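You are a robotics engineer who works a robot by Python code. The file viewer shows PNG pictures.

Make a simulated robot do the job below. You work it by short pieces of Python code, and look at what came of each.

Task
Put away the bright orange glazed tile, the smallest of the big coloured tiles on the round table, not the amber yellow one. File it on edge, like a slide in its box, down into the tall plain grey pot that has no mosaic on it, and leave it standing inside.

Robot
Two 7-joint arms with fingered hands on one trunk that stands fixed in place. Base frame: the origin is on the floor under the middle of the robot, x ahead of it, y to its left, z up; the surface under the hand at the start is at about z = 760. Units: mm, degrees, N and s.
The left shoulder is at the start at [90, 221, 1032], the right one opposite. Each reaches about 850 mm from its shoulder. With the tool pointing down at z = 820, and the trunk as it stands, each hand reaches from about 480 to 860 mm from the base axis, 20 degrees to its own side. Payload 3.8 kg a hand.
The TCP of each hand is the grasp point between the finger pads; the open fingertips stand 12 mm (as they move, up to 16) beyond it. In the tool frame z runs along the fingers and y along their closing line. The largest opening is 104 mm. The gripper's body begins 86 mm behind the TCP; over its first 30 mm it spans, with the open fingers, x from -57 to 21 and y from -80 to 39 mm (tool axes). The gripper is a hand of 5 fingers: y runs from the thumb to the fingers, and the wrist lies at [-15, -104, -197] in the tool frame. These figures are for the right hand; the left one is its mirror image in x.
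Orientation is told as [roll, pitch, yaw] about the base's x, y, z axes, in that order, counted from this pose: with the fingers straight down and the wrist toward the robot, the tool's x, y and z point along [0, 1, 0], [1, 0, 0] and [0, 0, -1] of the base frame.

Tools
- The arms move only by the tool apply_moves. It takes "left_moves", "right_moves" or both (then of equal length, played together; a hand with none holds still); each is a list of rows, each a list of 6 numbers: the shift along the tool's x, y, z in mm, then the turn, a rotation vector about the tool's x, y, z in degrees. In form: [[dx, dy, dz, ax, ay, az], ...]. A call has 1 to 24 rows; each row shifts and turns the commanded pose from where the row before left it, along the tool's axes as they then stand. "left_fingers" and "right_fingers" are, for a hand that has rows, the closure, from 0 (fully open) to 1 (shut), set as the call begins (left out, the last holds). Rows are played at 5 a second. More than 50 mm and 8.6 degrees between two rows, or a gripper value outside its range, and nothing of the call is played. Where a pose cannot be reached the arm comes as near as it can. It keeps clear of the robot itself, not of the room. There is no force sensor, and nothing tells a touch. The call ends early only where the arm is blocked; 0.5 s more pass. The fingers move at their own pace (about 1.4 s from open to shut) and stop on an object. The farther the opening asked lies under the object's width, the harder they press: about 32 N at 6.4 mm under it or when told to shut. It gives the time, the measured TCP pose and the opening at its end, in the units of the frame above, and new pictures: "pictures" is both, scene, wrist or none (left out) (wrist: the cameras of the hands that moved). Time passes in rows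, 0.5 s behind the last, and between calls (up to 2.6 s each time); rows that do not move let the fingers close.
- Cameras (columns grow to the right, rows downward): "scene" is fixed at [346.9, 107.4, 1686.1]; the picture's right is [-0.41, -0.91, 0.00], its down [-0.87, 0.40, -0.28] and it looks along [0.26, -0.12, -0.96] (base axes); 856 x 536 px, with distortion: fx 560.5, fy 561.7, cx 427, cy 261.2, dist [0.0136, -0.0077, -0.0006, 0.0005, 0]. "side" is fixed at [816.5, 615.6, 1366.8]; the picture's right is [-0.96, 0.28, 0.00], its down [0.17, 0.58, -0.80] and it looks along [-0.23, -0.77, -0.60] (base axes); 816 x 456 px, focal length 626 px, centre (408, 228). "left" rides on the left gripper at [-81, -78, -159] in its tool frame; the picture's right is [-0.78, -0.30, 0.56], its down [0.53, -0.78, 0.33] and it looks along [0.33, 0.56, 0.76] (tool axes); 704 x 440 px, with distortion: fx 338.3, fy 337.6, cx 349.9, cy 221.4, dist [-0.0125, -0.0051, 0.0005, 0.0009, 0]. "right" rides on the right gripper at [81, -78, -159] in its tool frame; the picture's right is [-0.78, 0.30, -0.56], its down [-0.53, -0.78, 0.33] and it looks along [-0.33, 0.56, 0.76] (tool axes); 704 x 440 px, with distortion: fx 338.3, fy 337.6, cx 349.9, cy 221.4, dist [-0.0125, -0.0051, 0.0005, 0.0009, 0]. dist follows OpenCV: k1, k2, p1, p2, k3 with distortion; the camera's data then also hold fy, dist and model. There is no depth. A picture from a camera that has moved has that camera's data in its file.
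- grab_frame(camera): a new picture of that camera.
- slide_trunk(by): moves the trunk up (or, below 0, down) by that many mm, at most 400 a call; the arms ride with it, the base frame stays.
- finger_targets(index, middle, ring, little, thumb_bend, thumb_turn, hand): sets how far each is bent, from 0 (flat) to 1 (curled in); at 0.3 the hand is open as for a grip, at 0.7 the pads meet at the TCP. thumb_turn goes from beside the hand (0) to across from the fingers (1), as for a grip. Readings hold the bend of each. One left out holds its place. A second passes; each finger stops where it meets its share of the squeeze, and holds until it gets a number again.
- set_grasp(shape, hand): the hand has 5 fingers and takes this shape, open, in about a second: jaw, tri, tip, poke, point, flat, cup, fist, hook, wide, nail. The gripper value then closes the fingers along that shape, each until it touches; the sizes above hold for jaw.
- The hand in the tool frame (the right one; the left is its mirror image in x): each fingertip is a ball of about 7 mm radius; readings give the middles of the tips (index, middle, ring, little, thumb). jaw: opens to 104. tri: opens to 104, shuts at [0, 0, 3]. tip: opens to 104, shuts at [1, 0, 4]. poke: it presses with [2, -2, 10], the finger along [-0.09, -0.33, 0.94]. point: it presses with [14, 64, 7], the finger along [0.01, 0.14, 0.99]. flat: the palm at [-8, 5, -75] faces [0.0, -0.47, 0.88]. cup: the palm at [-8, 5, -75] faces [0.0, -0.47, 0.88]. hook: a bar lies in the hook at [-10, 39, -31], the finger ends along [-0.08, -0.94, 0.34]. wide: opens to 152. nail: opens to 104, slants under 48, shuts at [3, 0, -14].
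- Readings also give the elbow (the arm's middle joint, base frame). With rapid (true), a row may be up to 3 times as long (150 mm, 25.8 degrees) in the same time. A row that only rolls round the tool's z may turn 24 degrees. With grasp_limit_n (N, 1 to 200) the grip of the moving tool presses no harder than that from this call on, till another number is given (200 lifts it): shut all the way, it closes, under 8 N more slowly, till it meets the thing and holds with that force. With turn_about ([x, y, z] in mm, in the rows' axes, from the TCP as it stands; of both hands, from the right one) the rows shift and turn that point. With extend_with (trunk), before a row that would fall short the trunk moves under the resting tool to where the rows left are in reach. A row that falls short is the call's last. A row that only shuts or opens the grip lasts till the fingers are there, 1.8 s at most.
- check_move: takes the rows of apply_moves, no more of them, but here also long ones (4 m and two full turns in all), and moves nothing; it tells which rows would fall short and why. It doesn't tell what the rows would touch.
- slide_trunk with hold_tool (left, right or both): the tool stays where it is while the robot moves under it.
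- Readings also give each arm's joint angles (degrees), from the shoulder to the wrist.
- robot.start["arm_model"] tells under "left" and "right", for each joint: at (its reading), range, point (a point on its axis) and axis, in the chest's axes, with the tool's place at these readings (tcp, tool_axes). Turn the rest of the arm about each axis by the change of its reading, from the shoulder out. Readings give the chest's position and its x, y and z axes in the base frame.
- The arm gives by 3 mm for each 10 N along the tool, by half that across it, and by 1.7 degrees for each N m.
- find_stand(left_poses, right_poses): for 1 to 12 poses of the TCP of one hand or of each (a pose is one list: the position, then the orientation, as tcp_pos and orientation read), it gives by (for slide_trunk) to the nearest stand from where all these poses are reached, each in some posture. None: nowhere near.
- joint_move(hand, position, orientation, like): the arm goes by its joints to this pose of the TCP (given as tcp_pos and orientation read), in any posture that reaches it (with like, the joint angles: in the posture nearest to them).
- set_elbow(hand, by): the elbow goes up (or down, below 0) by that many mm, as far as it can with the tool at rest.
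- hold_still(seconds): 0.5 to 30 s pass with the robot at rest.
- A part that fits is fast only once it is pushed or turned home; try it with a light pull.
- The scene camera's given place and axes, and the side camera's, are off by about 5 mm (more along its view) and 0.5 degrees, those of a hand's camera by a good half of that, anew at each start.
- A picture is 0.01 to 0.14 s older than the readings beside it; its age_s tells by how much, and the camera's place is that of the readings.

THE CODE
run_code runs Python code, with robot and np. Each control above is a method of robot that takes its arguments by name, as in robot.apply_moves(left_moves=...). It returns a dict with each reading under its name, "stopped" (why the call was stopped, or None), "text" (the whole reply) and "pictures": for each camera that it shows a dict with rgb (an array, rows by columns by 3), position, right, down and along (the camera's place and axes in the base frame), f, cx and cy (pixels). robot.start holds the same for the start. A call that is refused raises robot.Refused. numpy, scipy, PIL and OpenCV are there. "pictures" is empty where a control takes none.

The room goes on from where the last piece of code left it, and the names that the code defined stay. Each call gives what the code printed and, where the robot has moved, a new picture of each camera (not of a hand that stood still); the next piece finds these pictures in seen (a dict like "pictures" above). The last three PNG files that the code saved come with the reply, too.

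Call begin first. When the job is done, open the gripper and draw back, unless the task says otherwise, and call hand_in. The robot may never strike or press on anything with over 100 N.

Request:
begin()

```text
The code runs in /workdir/runs/start0.
time_s: 0.0
left_tcp_pos: [547.8, 236.8, 962.8]
left_orientation: [0.0, 0.0, 0.0]
left_width: 103.9
left_shape: jaw
left_bend: [0.3, 0.3, 0.3, 0.3, 0.3, 0.97]
left_fingertips: [[-5.6, 58.1, 2.9], [11.2, 58.9, 4.1], [28.3, 59.2, 0.3], [43.2, 57.2, -18.4], [-0.2, -58.7, 2.3]]
left_joint angles: [66.5, 36.0, -14.7, 116.9, 42.4, -115.0, 29.7]
left_elbow: [293.9, 385.6, 899.8]
right_tcp_pos: [518.3, -195.5, 989.2]
right_orientation: [0.0, -0.1, 0.1]
right_width: 103.7
right_shape: jaw
right_bend: [0.3, 0.3, 0.3, 0.3, 0.3, 0.97]
right_fingertips: [[5.7, 58.8, 3.5], [-11.2, 59.6, 4.4], [-27.1, 58.8, 0.0], [-42.9, 57.2, -19.9], [-0.1, -58.6, 2.2]]
right_joint angles: [79.3, 43.8, -29.0, 120.7, 55.7, -113.6, 45.6]
right_elbow: [298.2, -414.5, 953.0]
trunk travel left (down, up): [-125.0, 331.0]
chest position: [51.4, 0.3, 1042.8]
chest axes: [[0.9592, 0.0004, -0.2826], [-0.0004, 1.0, 0.0], [0.2826, 0.0001, 0.9592]]
at 0 s; pictures: scene, right, left, side
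```

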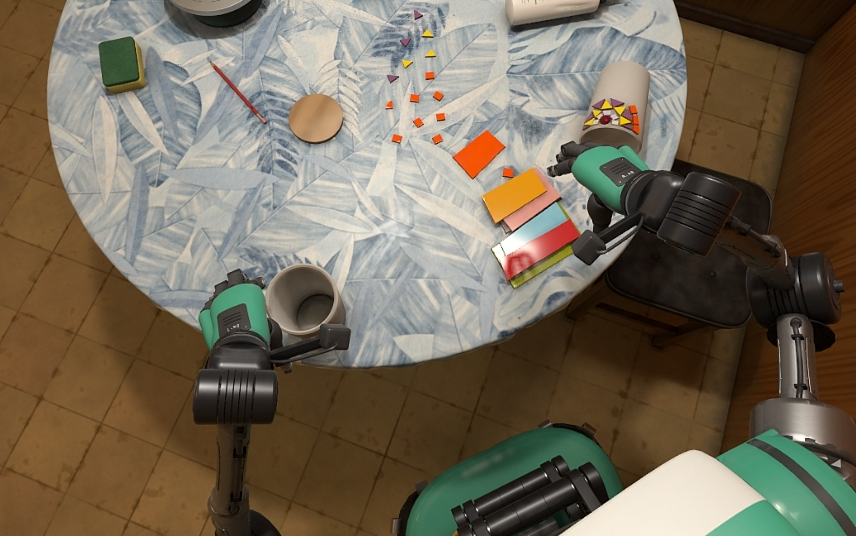

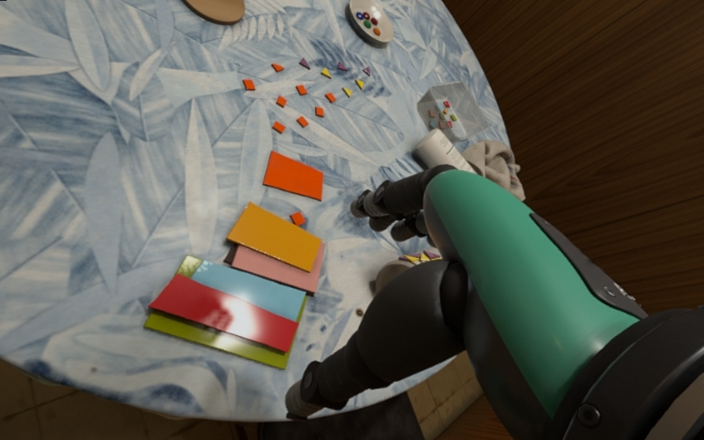

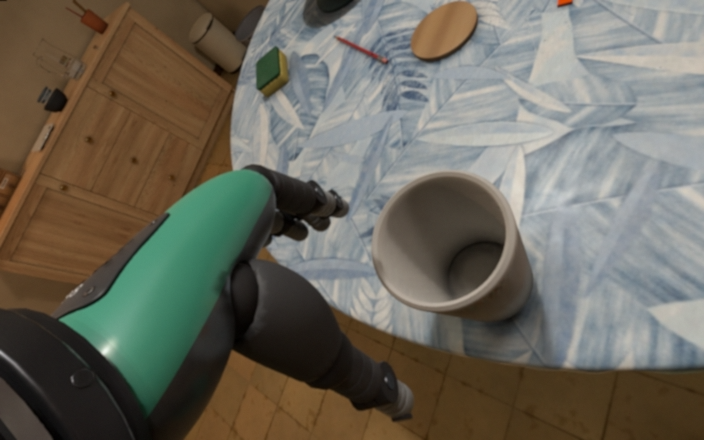

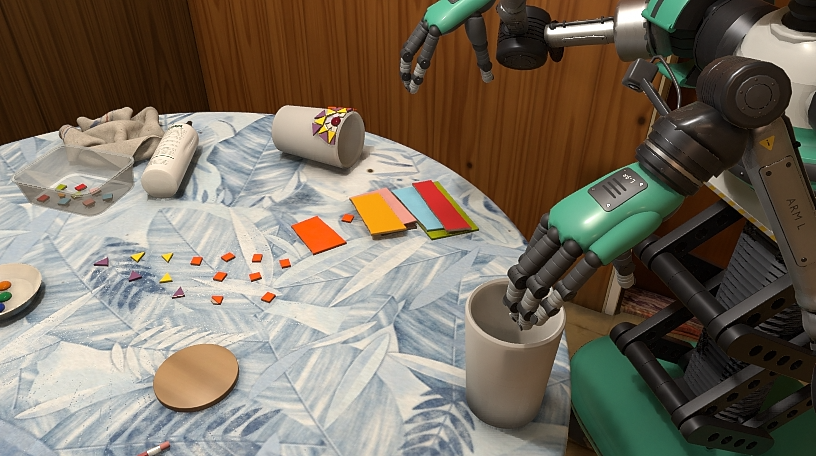

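```python
import cv2
from PIL import Image
S=robot.start
print(S.keys())
for k,v in S['pictures'].items():
    print(k,{a:(b if a!='rgb' else b.shape) for a,b in v.items()})
print(S['arm_model'])
def crop(p,x0,y0,x1,y1,s,name):
    im=Image.fromarray(p['rgb'][y0:y1,x0:x1]).resize(((x1-x0)*s,(y1-y0)*s),Image.BICUBIC)
    im.save(name)
P0=S['pictures']
crop(P0['scene'],430,110,590,270,6,'a.png')
crop(P0['right'],220,120,380,280,6,'b.png')
crop(P0['side'],270,170,430,280,6,'c.png')
```

```text
dict_keys(['stopped', 'text', 'time_s', 'left_tcp_pos', 'left_orientation', 'left_width', 'left_shape', 'left_bend', 'left_fingertips', 'left_joint angles', 'left_elbow', 'right_tcp_pos', 'right_orientation', 'right_width', 'right_shape', 'right_bend', 'right_fingertips', 'right_joint angles', 'right_elbow', 'trunk travel left (down, up)', 'chest position', 'chest axes', 'pictures', 'arm_model'])
scene {'position': array([ 346.9,  107.4, 1686.1]), 'right': array([-0.4141, -0.9102,  0.    ]), 'down': array([-0.8736,  0.3974, -0.2808]), 'along': array([ 0.2556, -0.1163, -0.9598]), 'f': 560.5, 'cx': 427.0, 'cy': 261.2, 'fy': 561.7, 'dist': array([ 0.0136, -0.0077, -0.0006,  0.0005,  0.    ]), 'model': 'radial', 'age_s': 0.098, 'rgb': (536, 856, 3)}
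right {'position': array([ 440.3, -114.9, 1150.6]), 'right': array([ 0.297 , -0.7764,  0.556 ]), 'down': array([-0.7765, -0.5352, -0.3326]), 'along': array([ 0.5558, -0.3329, -0.7617]), 'f': 338.3, 'cx': 349.9, 'cy': 221.4, 'fy': 337.6, 'dist': array([-0.0125, -0.0051,  0.0005,  0.0009,  0.    ]), 'model': 'radial', 'age_s': 0.1, 'rgb': (440, 704, 3)}
left {'position': array([ 467.7,  156.4, 1123.5]), 'right': array([-0.2959, -0.7758, -0.5574]), 'down': array([-0.7771,  0.5349, -0.3318]), 'along': array([ 0.5555,  0.3349, -0.7611]), 'f': 338.3, 'cx': 349.9, 'cy': 221.4, 'fy': 337.6, 'dist': array([-0.0125, -0.0051,  0.0005,  0.0009,  0.    ]), 'model': 'radial', 'age_s': 0.119, 'rgb': (440, 704, 3)}
side {'position': array([ 816.5,  615.6, 1366.8]), 'right': array([-0.9593,  0.2825,  0.    ]), 'down': array([ 0.1701,  0.5776, -0.7984]), 'along': array([-0.2255, -0.7659, -0.6021]), 'f': 626.4, 'cx': 408.0, 'cy': 228.0, 'age_s': 0.119, 'rgb': (456, 816, 3)}
{'left': {'at': [66.49, 35.98, -14.68, 116.86, 42.37, -114.98, 29.67], 'range': [[-66.0, 170.0], [-23.0, 147.0], [-147.0, 147.0], [2.0, 144.0], [-164.0, 164.0], [-115.0, 115.0], [-172.0, 172.0]], 'point': [[39.6, 152.1, 0.2], [39.6, 221.1, 0.2], [104.6, 272.6, -28.1], [271.8, 386.6, -69.5], [312.0, 352.3, 25.8], [341.1, 252.3, 223.0], [385.3, 252.3, 190.2]], 'axis': [[0.0, -1.0, 0.0], [0.3986, 0.0, 0.9171], [-0.7421, -0.5875, 0.3226], [0.4202, -0.7828, -0.4591], [-0.1305, 0.4485, -0.8842], [-0.2947, -0.8691, -0.3973], [-0.8029, -0.0003, 0.596]], 'slides': [False, False, False, False, False, False, False], 'tcp': [497.0, 237.3, 63.3], 'tool_axes': [[-0.0004, 1.0, -0.0001], [0.9593, 0.0004, 0.2826], [0.2826, 0.0, -0.9593]]}, 'right': {'at': [79.33, 43.84, -28.98, 120.67, 55.68, -113.64, 45.56], 'range': [[-66.0, 170.0], [-23.0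, 147.0], [-147.0, 147.0], [2.0, 144.0], [-164.0, 164.0], [-115.0, 115.0], [-172.0, 172.0]], 'point': [[39.6, -152.1, 0.2], [39.6, -221.1, 0.2], [101.7, -281.8, -11.5], [261.1, -413.0, -15.1], [293.0, -356.7, 72.6], [306.6, -210.9, 240.8], [350.8, -210.9, 208.0]], 'axis': [[0.0, -1.0, 0.0], [-0.1848, 0.0, -0.9828], [0.7089, -0.6926, -0.1333], [-0.5059, -0.631, 0.5881], [0.061, 0.6539, 0.7541], [0.4254, -0.7005, 0.573], [0.8027, -0.0003, -0.5963]], 'slides': [False, False, False, False, False, False, False], 'tcp': [462.5, -195.9, 81.1], 'tool_axes': [[0.0006, 1.0, 0.0002], [0.9594, -0.0006, 0.2822], [0.2822, 0.0, -0.9594]]}}
at 0 s; pictures: a.png, b.png, c.png
```

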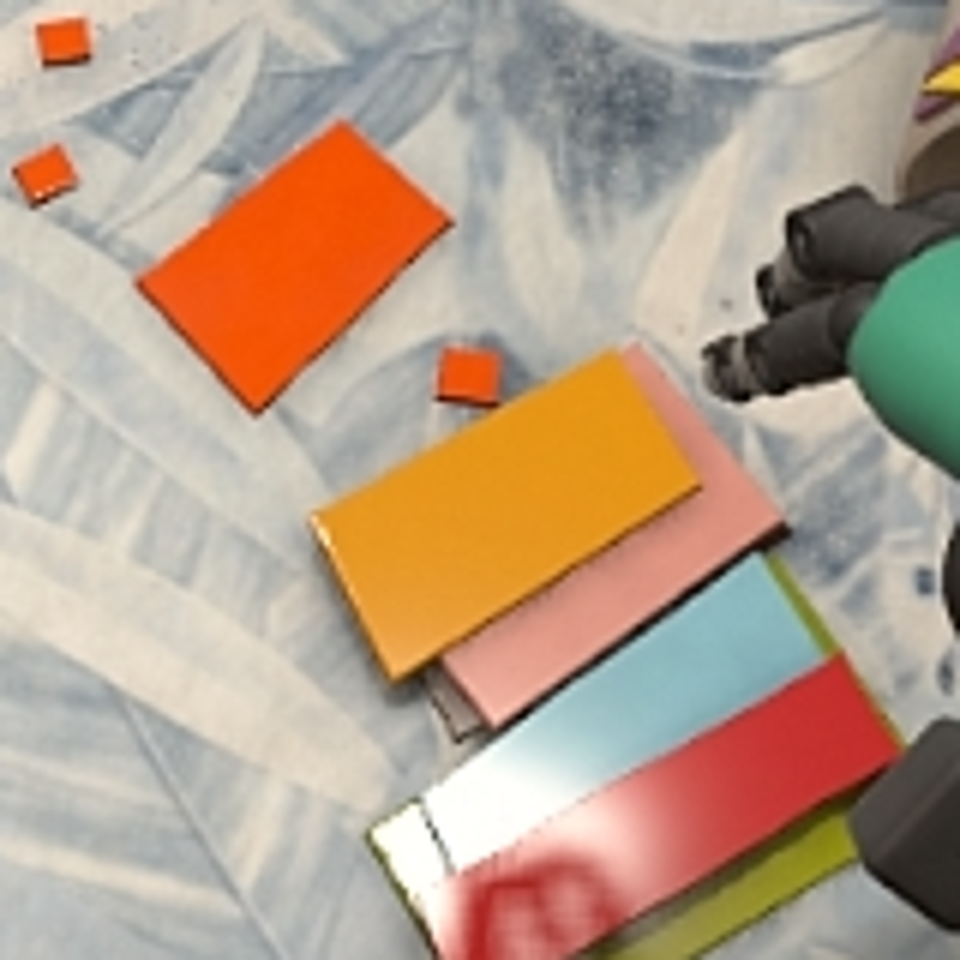

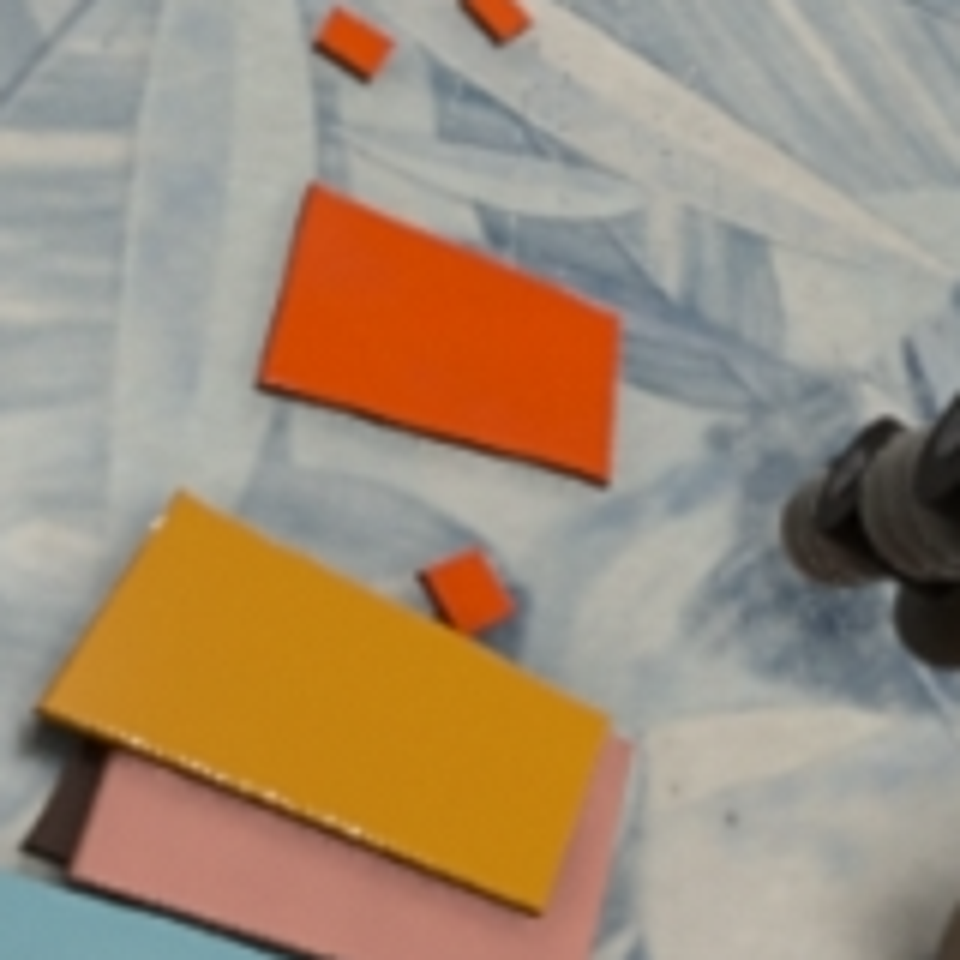

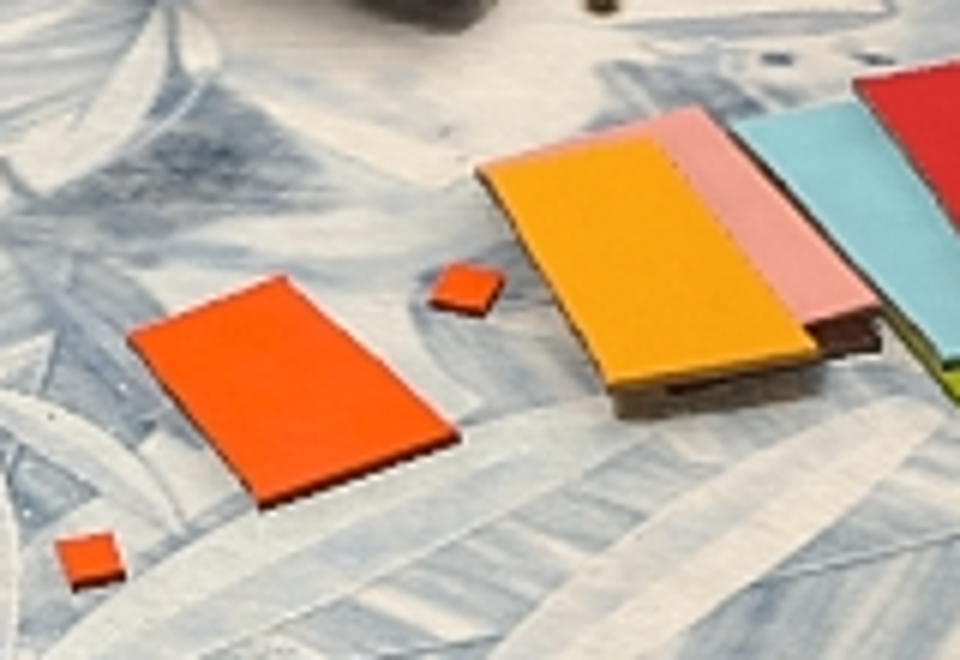

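```python
def ray(p,u,v):
    K=np.array([[p['f'],0,p['cx']],[0,p.get('fy',p['f']),p['cy']],[0,0,1.]])
    d=np.array(p.get('dist',np.zeros(5)),float)
    x,y=cv2.undistortPoints(np.array([[[u,v]]],float),K,d)[0,0]
    r=x*np.array(p['right'])+y*np.array(p['down'])+np.array(p['along'])
    return np.array(p['position'],float), r/np.linalg.norm(r)
def onz(p,u,v,z):
    o,r=ray(p,u,v); return o+r*(z-o[2])/r[2]
def proj(p,X):
    X=np.atleast_2d(np.array(X,float))-np.array(p['position'])
    c=np.stack([X@np.array(p['right']),X@np.array(p['down']),X@np.array(p['along'])],1)
    K=np.array([[p['f'],0,p['cx']],[0,p.get('fy',p['f']),p['cy']],[0,0,1.]])
    d=np.array(p.get('dist',np.zeros(5)),float)
    return cv2.projectPoints(c,np.zeros(3),np.zeros(3),K,d)[0][:,0]
def tri(obs):
    A=np.zeros((3,3));b=np.zeros(3);rs=[]
    for p,u,v in obs:
        o,r=ray(p,u,v);M=np.eye(3)-np.outer(r,r);A+=M;b+=M@o;rs.append((o,M))
    X=np.linalg.solve(A,b)
    return X,[round(float(np.linalg.norm(M@(X-o))),1) for o,M in rs]
np.set_printoptions(precision=1,suppress=True)
def c2(x0,y0,s,u,v): return (x0+(u+.5)/s-.5,y0+(v+.5)/s-.5)
sc=[(137,284),(342,118),(454,220),(256,410)]
rt=[(312,183),(622,318),(609,480),(260,380)]
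sd=[(260,500),(128,335),(283,273),(460,432)]
for a,b,c in zip(sc,rt,sd):
    a=c2(430,110,6,*a);b=c2(220,120,6,*b);c=c2(270,170,6,*c)
    print(tri([(P0['scene'],*a),(P0['right'],*b),(P0['side'],*c)]), onz(P0['scene'],*a,764),onz(P0['right'],*b,764),onz(P0['side'],*c,764))
crop(P0['scene'],240,240,370,370,7,'a.png')
crop(P0['left'],350,150,560,340,5,'b.png')
crop(P0['side'],440,260,600,440,5,'c.png')
```

```text
(array([ 748.7, -130.5,  764.5]), [4.4, 3.4, 1.7]) [ 752.1 -127.5  764. ] [ 747.2 -133.5  764. ] [ 747.  -131.7  764. ]
(array([ 771.7, -210.9,  764.4]), [5.3, 3.9, 2.4]) [ 776.6 -208.4  764. ] [ 769.4 -214.   764. ] [ 769.3 -211.   764. ]
(array([ 726.7, -225.8,  765.4]), [4.7, 3.5, 2.0]) [ 731.5 -224.1  764. ] [ 725.3 -228.8  764. ] [ 724.6 -227.4  764. ]
(array([ 695.2, -144.1,  764.9]), [4.8, 3.4, 2.5]) [ 700.  -142.3  764. ] [ 693.6 -146.9  764. ] [ 692.7 -144.7  764. ]
at 0 s; pictures: a.png, b.png, c.png
```

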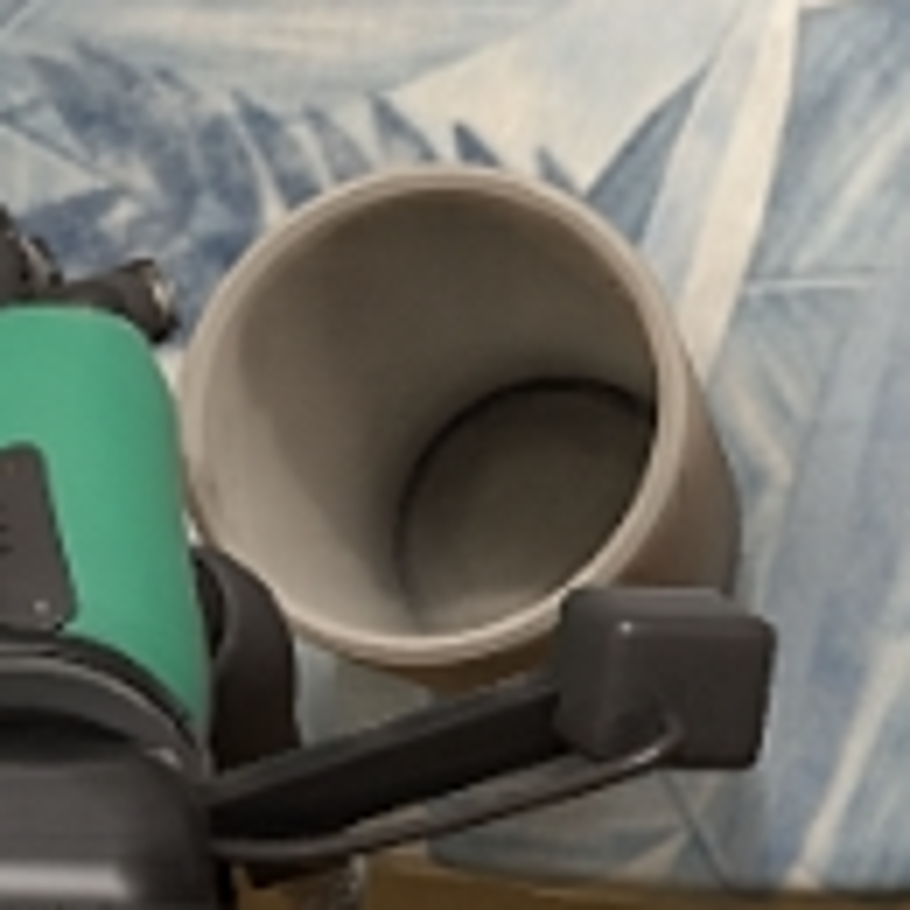

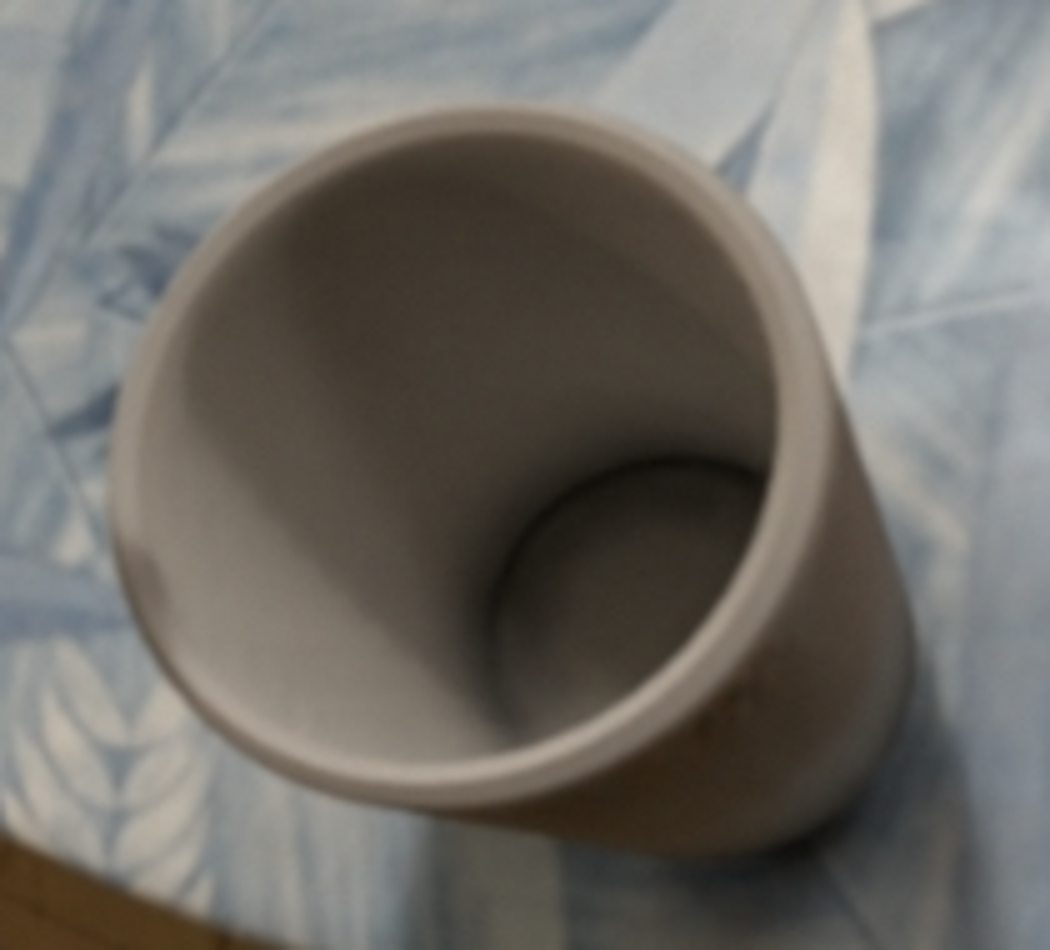

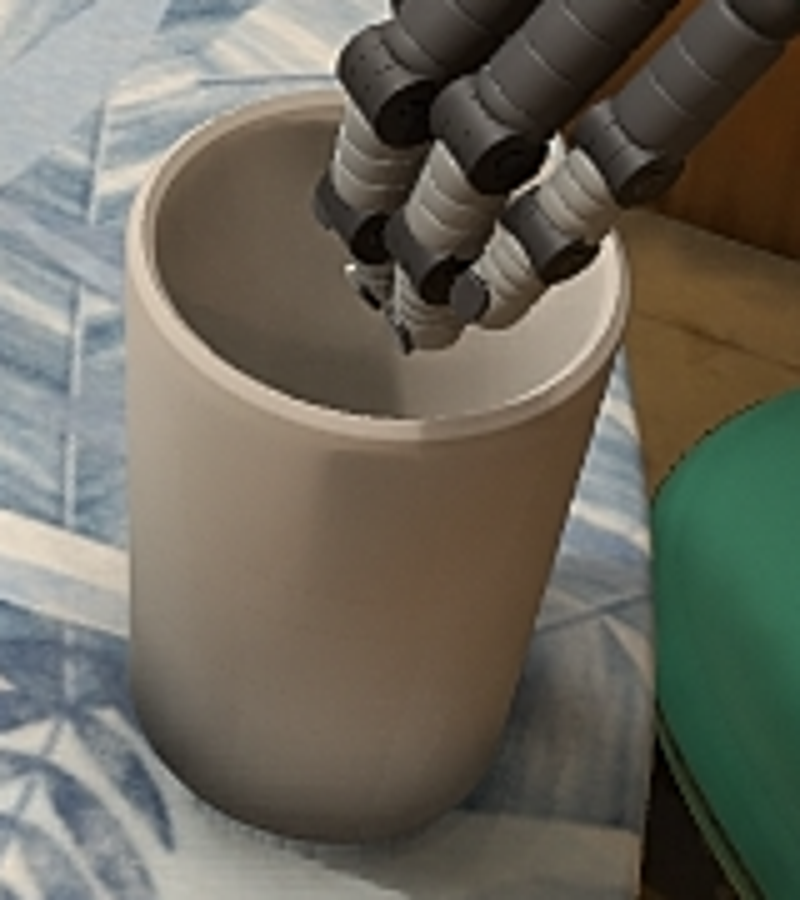

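```python
from scipy.optimize import least_squares
def fitcirc(obs,x0):
    def res(q):
        out=[]
        for p,pts in obs:
            for u,v in pts:
                X=onz(p,u,v,q[2]); out.append(np.hypot(X[0]-q[0],X[1]-q[1])-q[3])
        return out
    r=least_squares(res,x0); return r.x,np.array(r.fun)
sci=[c2(240,240,7,*a) for a in [(440,190),(560,222),(640,320),(657,420),(620,525),(530,605),(420,637),(310,612),(215,420),(250,305),(330,220)]]
li=[c2(350,150,5,*a) for a in [(490,135),(640,165),(750,280),(778,410),(740,570),(640,690),(440,765),(290,740),(145,480),(190,330),(320,190)]]
sdi=[c2(440,260,5,*a) for a in [(155,235),(200,160),(300,117),(200,335),(300,402),(420,418),(540,385),(610,290)]]
print(fitcirc([(P0['scene'],sci),(P0['left'],li),(P0['side'],sdi)],[580,190,900,45]))
print(fitcirc([(P0['left'],li),(P0['side'],sdi)],[580,190,900,45]))
sco=[c2(240,240,7,*a) for a in [(440,168),(570,200),(665,320),(690,420),(640,545),(420,665),(300,635),(183,410),(230,285),(320,195)]]
lo=[c2(350,150,5,*a) for a in [(490,102),(660,135),(790,265),(835,410),(790,590),(660,730),(440,810),(270,765),(110,480),(165,305),(310,160)]]
sdo=[c2(440,260,5,*a) for a in [(127,240),(190,135),(300,90),(180,345),(290,422),(420,443),(550,405),(630,280)]]
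print(fitcirc([(P0['scene'],sco),(P0['left'],lo),(P0['side'],sdo)],[580,190,900,45]))
scb=[c2(240,240,7,*a) for a in [(550,382),(640,400),(470,410),(415,475),(398,550),(410,615)]]
lb=[c2(350,150,5,*a) for a in [(670,460),(750,472),(580,482),(515,545),(490,630),(505,710)]]
print(fitcirc([(P0['scene'],scb),(P0['left'],lb)],[580,190,770,35]))
for z in (765,770,775):
    print(z,[fitcirc([(p,q)],[580,190,z,35])[0] for p,q in [(P0['scene'],scb),(P0['left'],lb)]])
# table edge
for u,v in [(300,366),(400,364),(500,341),(560,308),(620,254),(660,190),(200,333),(100,245)]:
    print((u,v),onz(P0['scene'],u,v,760))
print('small',onz(P0['scene'],508,172.5,764),onz(P0['scene'],437,139,764),onz(P0['scene'],440,117,764))
for a in [(310,515),(615,350),(700,487),(393,680),(640,343),(787,525),(492,725)]:
    print(onz(P0['scene'],*c2(430,110,6,*a),772))
```

```text
(array([576.6, 196.5, 904. ,  46. ]), array([ 2.5,  0.5, -2.3, -3.1, -3.5, -3.3, -1.3,  0.7,  1. ,  2. ,  3.6,
       -0.2,  1.8,  2.2,  2. ,  2.2,  2.2,  1.7,  1.8, -1.9, -3.5, -2.4,
        0.4, -0.6, -1. , -1. , -0.4, -1.1, -0.6,  1.7]))
(array([575. , 195.2, 902.7,  46.3]), array([ 0.5,  1.2,  0.4, -0.4, -0.5, -0.3,  0.2,  1.5,  0.3, -0.8, -0.4,
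        1. , -0.3, -1.4, -0.2,  0.3, -0.9, -1. ,  0.7]))
(array([576.5, 196.5, 904.5,  51.8]), array([ 1.4, -0.4, -3.6, -2.2, -3.6, -1.6, -0.3,  1.9,  2.2,  3.6, -0.8,
        0.8,  1.4,  2.7,  2.6,  1.6,  1.6,  0.2, -1.5, -2.8, -2.5,  0.5,
       -0.1,  1. , -1.2,  0.3,  0.1, -1.2, -0.2]))
(array([587.7, 201.3, 729.2,  40.4]), array([-0.3, -1.1,  0.5,  0.3, -0. ,  0.4,  0. ,  0.9,  0.3, -0.3, -0.6,
       -0.1]))
765 [array([ 346.9,  107.4, 1686.1,    0. ]), array([ 467.7,  156.4, 1123.5,    0. ])]
770 [array([ 346.9,  107.4, 1686.1,    0. ]), array([ 467.7,  156.4, 1123.5,    0. ])]
775 [array([ 346.9,  107.4, 1686.1,    0. ]), array([ 467.7,  156.4, 1123.5,    0. ])]
(300, 366) [517.5 257.4 760. ]
(400, 364) [452.8 107.7 760. ]
(500, 341) [418.8 -57.8 760. ]
(560, 308) [ 426.7 -174.2  760. ]
(620, 254) [ 467.4 -313.1  760. ]
(660, 190) [ 541.6 -437.3  760. ]
(200, 333) [636.6 388.8 760. ]
(100, 245) [854.3 498.4 760. ]
small [ 682.9 -205.2  764. ] [ 796.4 -117.1  764. ] [ 835.  -141.1  764. ]
[ 660.3 -140.   772. ]
[ 670.2 -245.5  772. ]
[ 620.8 -248.   772. ]
[ 604.2 -139.3  772. ]
[ 669.1 -253.4  772. ]
[ 599.6 -265.5  772. ]
[ 580.1 -159.1  772. ]
at 0 s; pictures: none, as the robot has not moved
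```

```python
from scipy.spatial.transform import Rotation as Rot
R0=np.array([[0,1,0],[1,0,0],[0,0,-1.]]).T
def o2R(o): return Rot.from_euler('xyz',o,degrees=True).as_matrix()@R0
def R2o(R): return Rot.from_matrix(R@R0.T).as_euler('xyz',degrees=True)
last=dict(S)
def upd(r):
    global last
    last={**last,**r}
    if r.get('stopped'): print('STOPPED',r['stopped'])
    return r
def pose(h): return np.array(last[h+'_tcp_pos'],float),o2R(last[h+'_orientation'])
cmd={h:pose(h) for h in ('left','right')}
def rows_to(p0,Ra,p1,Rb,step=25,astep=6,n=None):
    rv=Rot.from_matrix(Ra.T@Rb).as_rotvec()
    if n is None: n=max(1,int(np.ceil(max(np.linalg.norm(p1-p0)/step,np.degrees(np.linalg.norm(rv))/astep))))
    rows=[];R=Ra.copy()
    for i in range(n):
        d=R.T@((p1-p0)/n)
        rows.append([*map(float,d),*map(float,np.degrees(rv/n))])
        R=R@Rot.from_rotvec(rv/n).as_matrix()
    return rows
def show(h):
    print(h,'pos',last[h+'_tcp_pos'],'ori',last[h+'_orientation'],'w',last[h+'_width'],'q',last[h+'_joint angles'],'elbow',last[h+'_elbow'])
def tips(h): print(h,last[h+'_shape'],'bend',last[h+'_bend'],'tips',last[h+'_fingertips'],'w',last[h+'_width'])
def move(h,p=None,R=None,step=25,astep=6,f=None,**kw):
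    p0,Ra=cmd[h]
    p1=p0.copy() if p is None else np.array(p,float); Rb=Ra if R is None else R
    rows=rows_to(p0,Ra,p1,Rb,step,astep)
    for i in range(0,len(rows),24):
        a={h+'_moves':rows[i:i+24],**kw}
        if f is not None: a[h+'_fingers']=f
        r=upd(robot.apply_moves(**a))
        if r.get('stopped'):
            print(r['text']); cmd[h]=pose(h); return r
    cmd[h]=(p1,Rb); show(h); return r
def check(h,p,R,frm=None):
    p0,Ra=frm or cmd[h]
    rows=rows_to(p0,Ra,np.array(p,float),R,n=12)
    r=robot.check_move(**{h+'_moves':rows}); print(r['text'] if isinstance(r,dict) else r)
def grip(h,f,n=1,**kw):
    r=upd(robot.apply_moves(**{h+'_moves':[[0]*6]*n,h+'_fingers':f},**kw)); tips(h); return r
def shape(h,s):
    r=upd(robot.set_grasp(shape=s,hand=h)); tips(h); return r
def grab(c):
    r=robot.grab_frame(camera=c)
    return r['pictures'][c] if 'pictures' in r else r
move('left',[640,200,1010],o2R([0,0,0]))
ims=[]
for s in ('tip','nail','tri'):
    shape('left',s); grip('left',1.0,grasp_limit_n=5)
    ims.append({c:grab(c) for c in ('side','left','scene')})
    grip('left',0.0)
Image.fromarray(np.hstack([cv2.resize(i['side']['rgb'][80:340,380:640],None,fx=2.5,fy=2.5,interpolation=cv2.INTER_CUBIC) for i in ims])).save('a.png')
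Image.fromarray(np.hstack([i['left']['rgb'][:,:560] for i in ims])).save('b.png')
```

```text
left pos [638.0, 200.1, 1009.4] ori [0.0, 0.2, 0.1] w 103.9 q [89.1, 30.4, -32.7, 90.8, 43.6, -106.4, 29.5] elbow [346.7, 357.2, 977.7]
left tip bend [0.31, 0.9, 0.92, 0.92, 0.3, 0.97] tips [[-1.4, 58.5, 3.2], [9.9, -3.7, -41.8], [24.6, -8.4, -49.9], [36.5, -8.7, -55.2], [-0.2, -58.7, 2.3]] w 103.2
left tip bend [0.69, 0.94, 0.96, 0.97, 0.7, 1.0] tips [[-2.0, 4.0, 4.1], [9.1, -4.7, -49.1], [25.3, -6.1, -56.4], [36.6, -8.0, -61.9], [-0.3, -7.5, 3.4]] w 0.3
left tip bend [0.3, 0.93, 0.95, 0.96, 0.34, 0.97] tips [[0.6, 58.1, 1.8], [8.9, -4.1, -47.0], [25.7, -7.1, -54.9], [36.8, -9.8, -62.5], [-0.4, -59.0, 0.7]] w 97.4
left nail bend [0.3, 0.93, 0.95, 0.96, 0.34, 0.97] tips [[0.6, 58.1, 1.8], [8.9, -4.1, -47.0], [25.7, -7.1, -54.9], [36.8, -9.8, -62.5], [-0.4, -59.0, 0.7]] w 97.4
left nail bend [0.74, 0.93, 0.95, 0.96, 0.41, 1.0] tips [[-3.6, 12.2, -12.8], [8.6, -4.1, -47.8], [25.7, -7.1, -54.9], [35.5, -8.4, -62.5], [-0.5, -29.6, -14.7]] w 24.6
left nail bend [0.32, 0.93, 0.95, 0.96, 0.33, 0.97] tips [[-0.2, 55.0, 4.2], [8.9, -3.8, -47.1], [25.7, -7.1, -54.9], [35.5, -8.4, -62.5], [0.3, -60.3, 2.4]] w 95.5
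left tri bend [0.33, 0.35, 0.95, 0.96, 0.33, 0.97] tips [[-8.3, 54.1, 4.5], [8.8, 53.3, 4.5], [25.7, -7.1, -54.9], [35.5, -8.4, -62.5], [0.3, -60.3, 2.4]] w 94.8
left tri bend [0.34, 0.71, 0.95, 0.96, 0.74, 1.0] tips [[-8.5, 50.9, 4.5], [8.9, 3.6, 5.4], [24.9, -7.3, -56.0], [36.2, -8.5, -61.8], [0.1, -5.3, 4.0]] w 20.7
left tri bend [0.3, 0.3, 0.95, 0.96, 0.34, 0.98] tips [[-8.1, 58.6, 2.8], [8.6, 58.5, 4.0], [24.9, -7.3, -56.0], [36.2, -8.5, -61.8], [0.7, -59.1, 2.1]] w 98.3
at 32 s; pictures: scene, left, side, a.png, b.png
```

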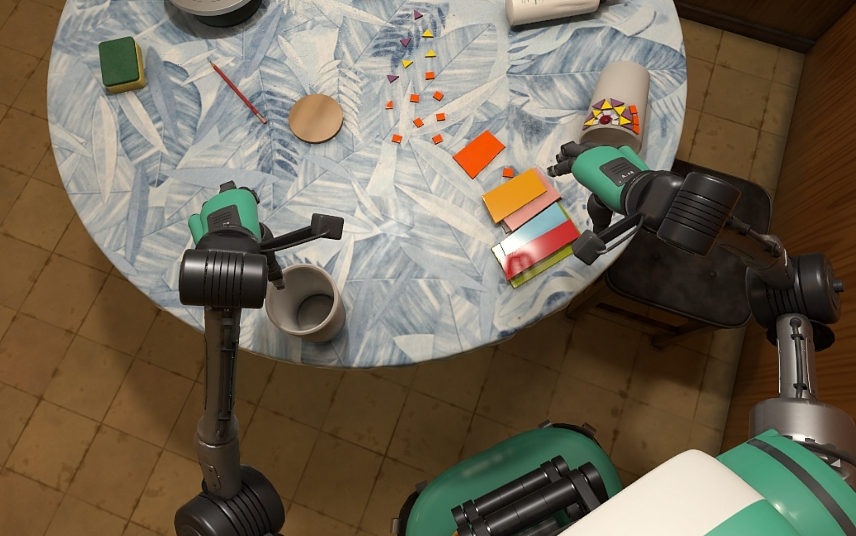

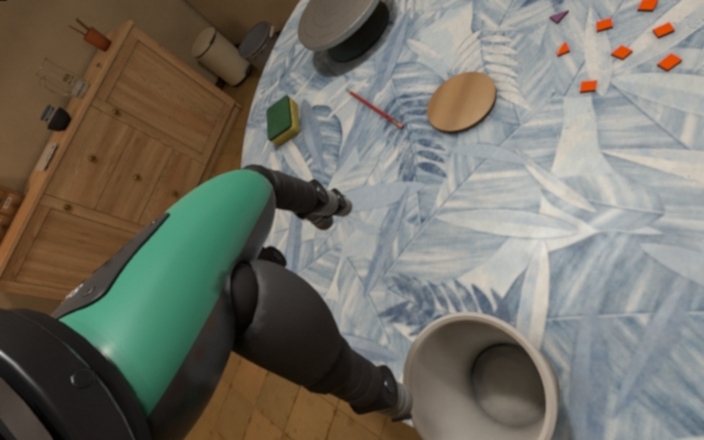

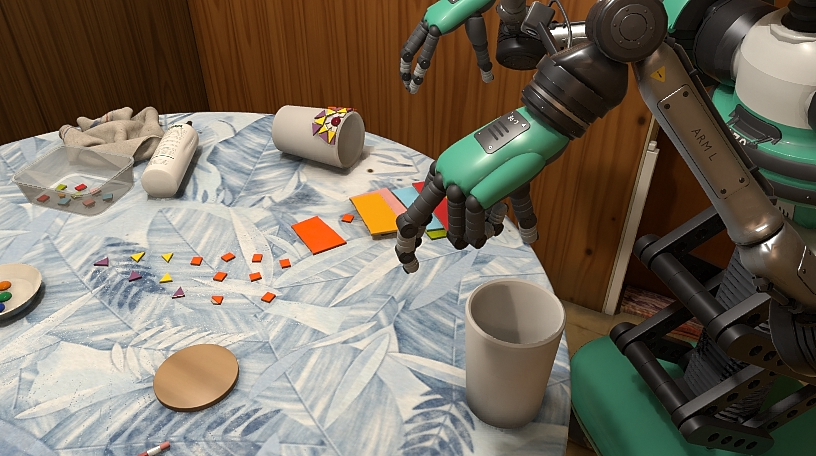

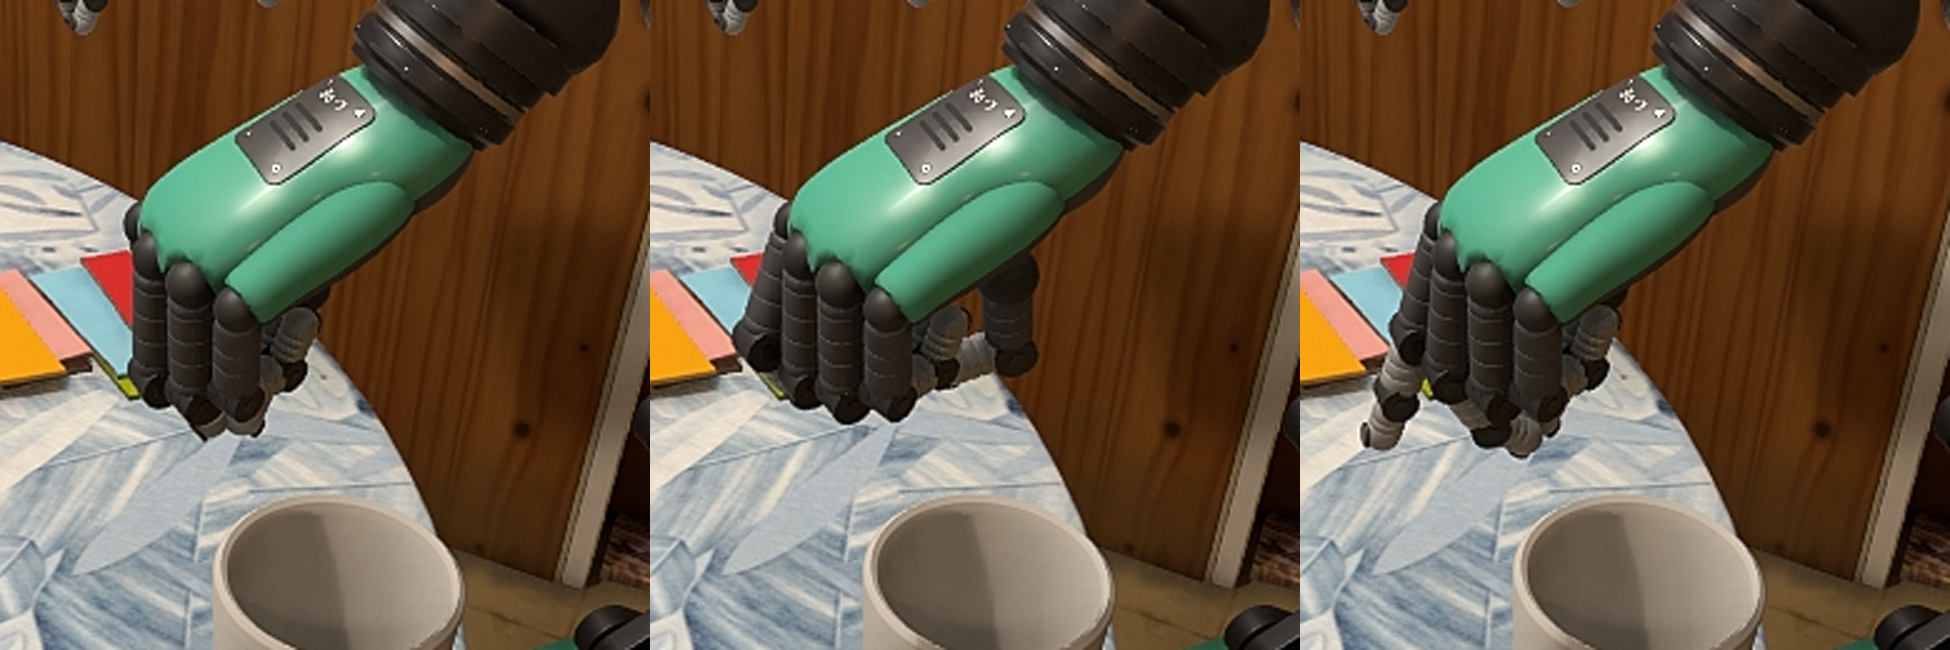

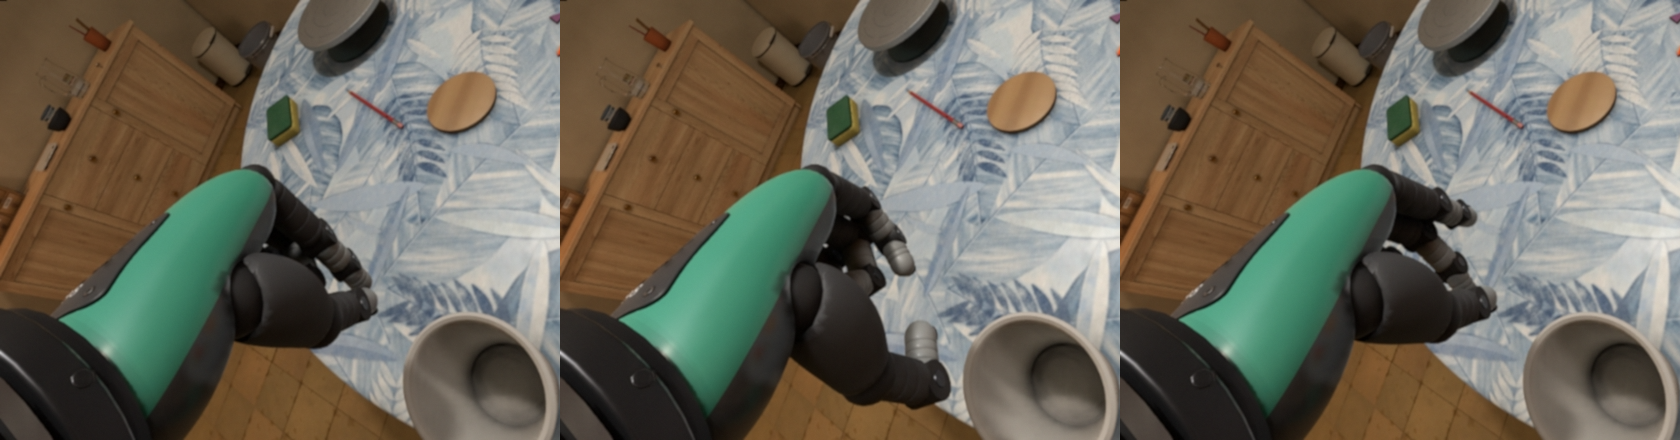

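```python
check('right',[620,40,1000],o2R([90,0,0]))
check('right',[735,-178,775],o2R([0,0,18]))
check('left',[620,100,1040],o2R([0,0,-90]))
check('left',[620,100,1040],o2R([0,0,-60]))
for yaw in (0,-30,-60,-90):
    print(yaw); check('left',[575,195,850],o2R([0,0,yaw]))
```

```text
every row is in reach
right fingertips at the last pose, as now bent (base frame): [[679.0, 42.0, 1007.0], [680.0, 43.0, 990.0], [680.0, 39.0, 973.0], [678.0, 20.0, 958.0], [562.0, 41.0, 1001.0]]
every row is in reach
right fingertips at the last pose, as now bent (base frame): [[788.0, -156.0, 772.0], [795.0, -171.0, 771.0], [800.0, -188.0, 775.0], [802.0, -202.0, 794.0], [679.0, -197.0, 773.0]]
every row is in reach
left fingertips at the last pose, as now bent (base frame): [[611.0, 42.0, 1038.0], [628.0, 41.0, 1037.0], [644.0, 107.0, 1097.0], [655.0, 109.0, 1103.0], [619.0, 159.0, 1039.0]]
every row is in reach
left fingertips at the last pose, as now bent (base frame): [[641.0, 46.0, 1038.0], [656.0, 54.0, 1037.0], [637.0, 119.0, 1097.0], [646.0, 126.0, 1103.0], [589.0, 151.0, 1039.0]]
0
every row is in reach
left fingertips at the last pose, as now bent (base frame): [[632.0, 188.0, 848.0], [633.0, 205.0, 847.0], [567.0, 221.0, 907.0], [565.0, 232.0, 913.0], [515.0, 196.0, 849.0]]
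-30
every row is in reach
left fingertips at the last pose, as now bent (base frame): [[620.0, 159.0, 848.0], [630.0, 173.0, 847.0], [580.0, 220.0, 907.0], [584.0, 231.0, 913.0], [523.0, 225.0, 849.0]]
-60
every row is in reach
left fingertips at the last pose, as now bent (base frame): [[596.0, 141.0, 848.0], [611.0, 149.0, 847.0], [592.0, 214.0, 907.0], [601.0, 221.0, 913.0], [544.0, 246.0, 849.0]]
-90
every row is in reach
left fingertips at the last pose, as now bent (base frame): [[566.0, 137.0, 848.0], [583.0, 136.0, 847.0], [599.0, 202.0, 907.0], [610.0, 204.0, 913.0], [574.0, 254.0, 849.0]]
at 32 s; pictures: scene, side
```

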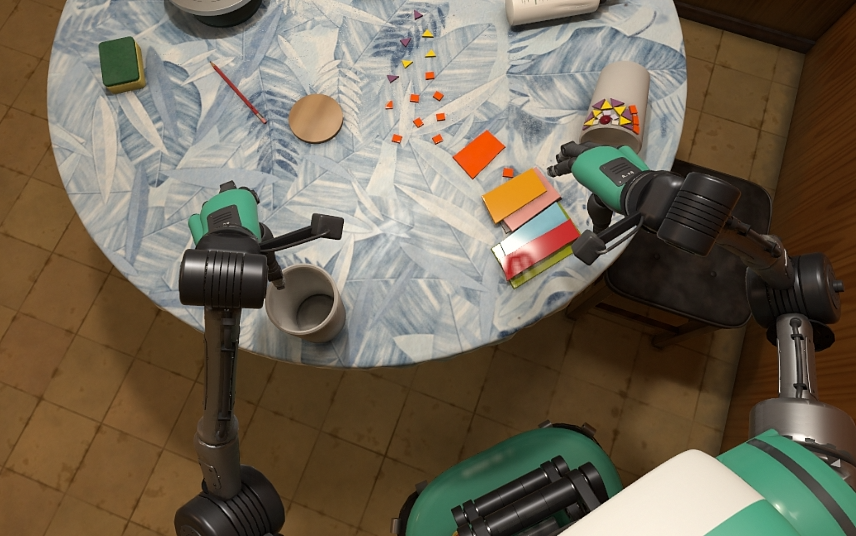

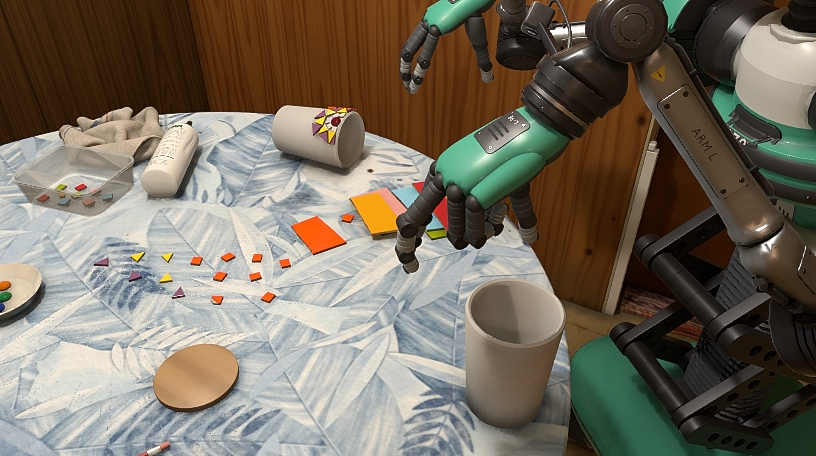

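```python
move('right',[600,-60,1040],o2R([45,0,0]))
move('right',[660,60,1010],o2R([90,0,0]))
shape('left','tip'); grip('left',1.0,grasp_limit_n=10); grip('left',1.0,n=3)
pr=grab('right'); crop(pr,0,0,400,440,3,'a.png')
show('left')
```

```text
right pos [600.7, -61.2, 1040.8] ori [45.0, 0.4, -0.3] w 103.7 q [76.8, 30.1, -25.3, 104.1, 63.1, -84.4, 62.5] elbow [328.8, -354.9, 926.2]
right pos [660.6, 59.7, 1009.6] ori [90.1, 0.0, 0.0] w 103.5 q [58.0, 12.1, -25.0, 91.6, 67.5, -39.9, 60.2] elbow [300.7, -272.4, 836.0]
left tip bend [0.32, 0.9, 0.95, 0.96, 0.34, 0.97] tips [[-0.9, 54.7, 4.1], [9.5, -3.9, -41.7], [24.9, -7.3, -56.0], [36.2, -8.5, -61.8], [0.7, -59.1, 2.1]] w 94.5
left tip bend [0.33, 0.93, 0.95, 0.96, 0.49, 1.0] tips [[0.1, 52.3, 4.2], [8.3, -4.5, -47.0], [24.9, -7.3, -56.0], [36.2, -8.5, -61.8], [0.5, -18.7, 3.1]] w 62.5
left tip bend [0.33, 0.93, 0.95, 0.96, 0.66, 1.0] tips [[0.1, 52.3, 4.2], [8.3, -4.5, -47.0], [24.9, -7.3, -56.0], [36.2, -8.5, -61.8], [-0.5, -14.4, 3.2]] w 56.6
left pos [638.0, 200.4, 1008.9] ori [0.0, -0.1, 0.1] w 56.6 q [88.8, 30.5, -32.6, 91.0, 43.5, -106.2, 29.6] elbow [345.2, 356.7, 977.8]
at 44 s; pictures: scene, right, left, side, a.png
```

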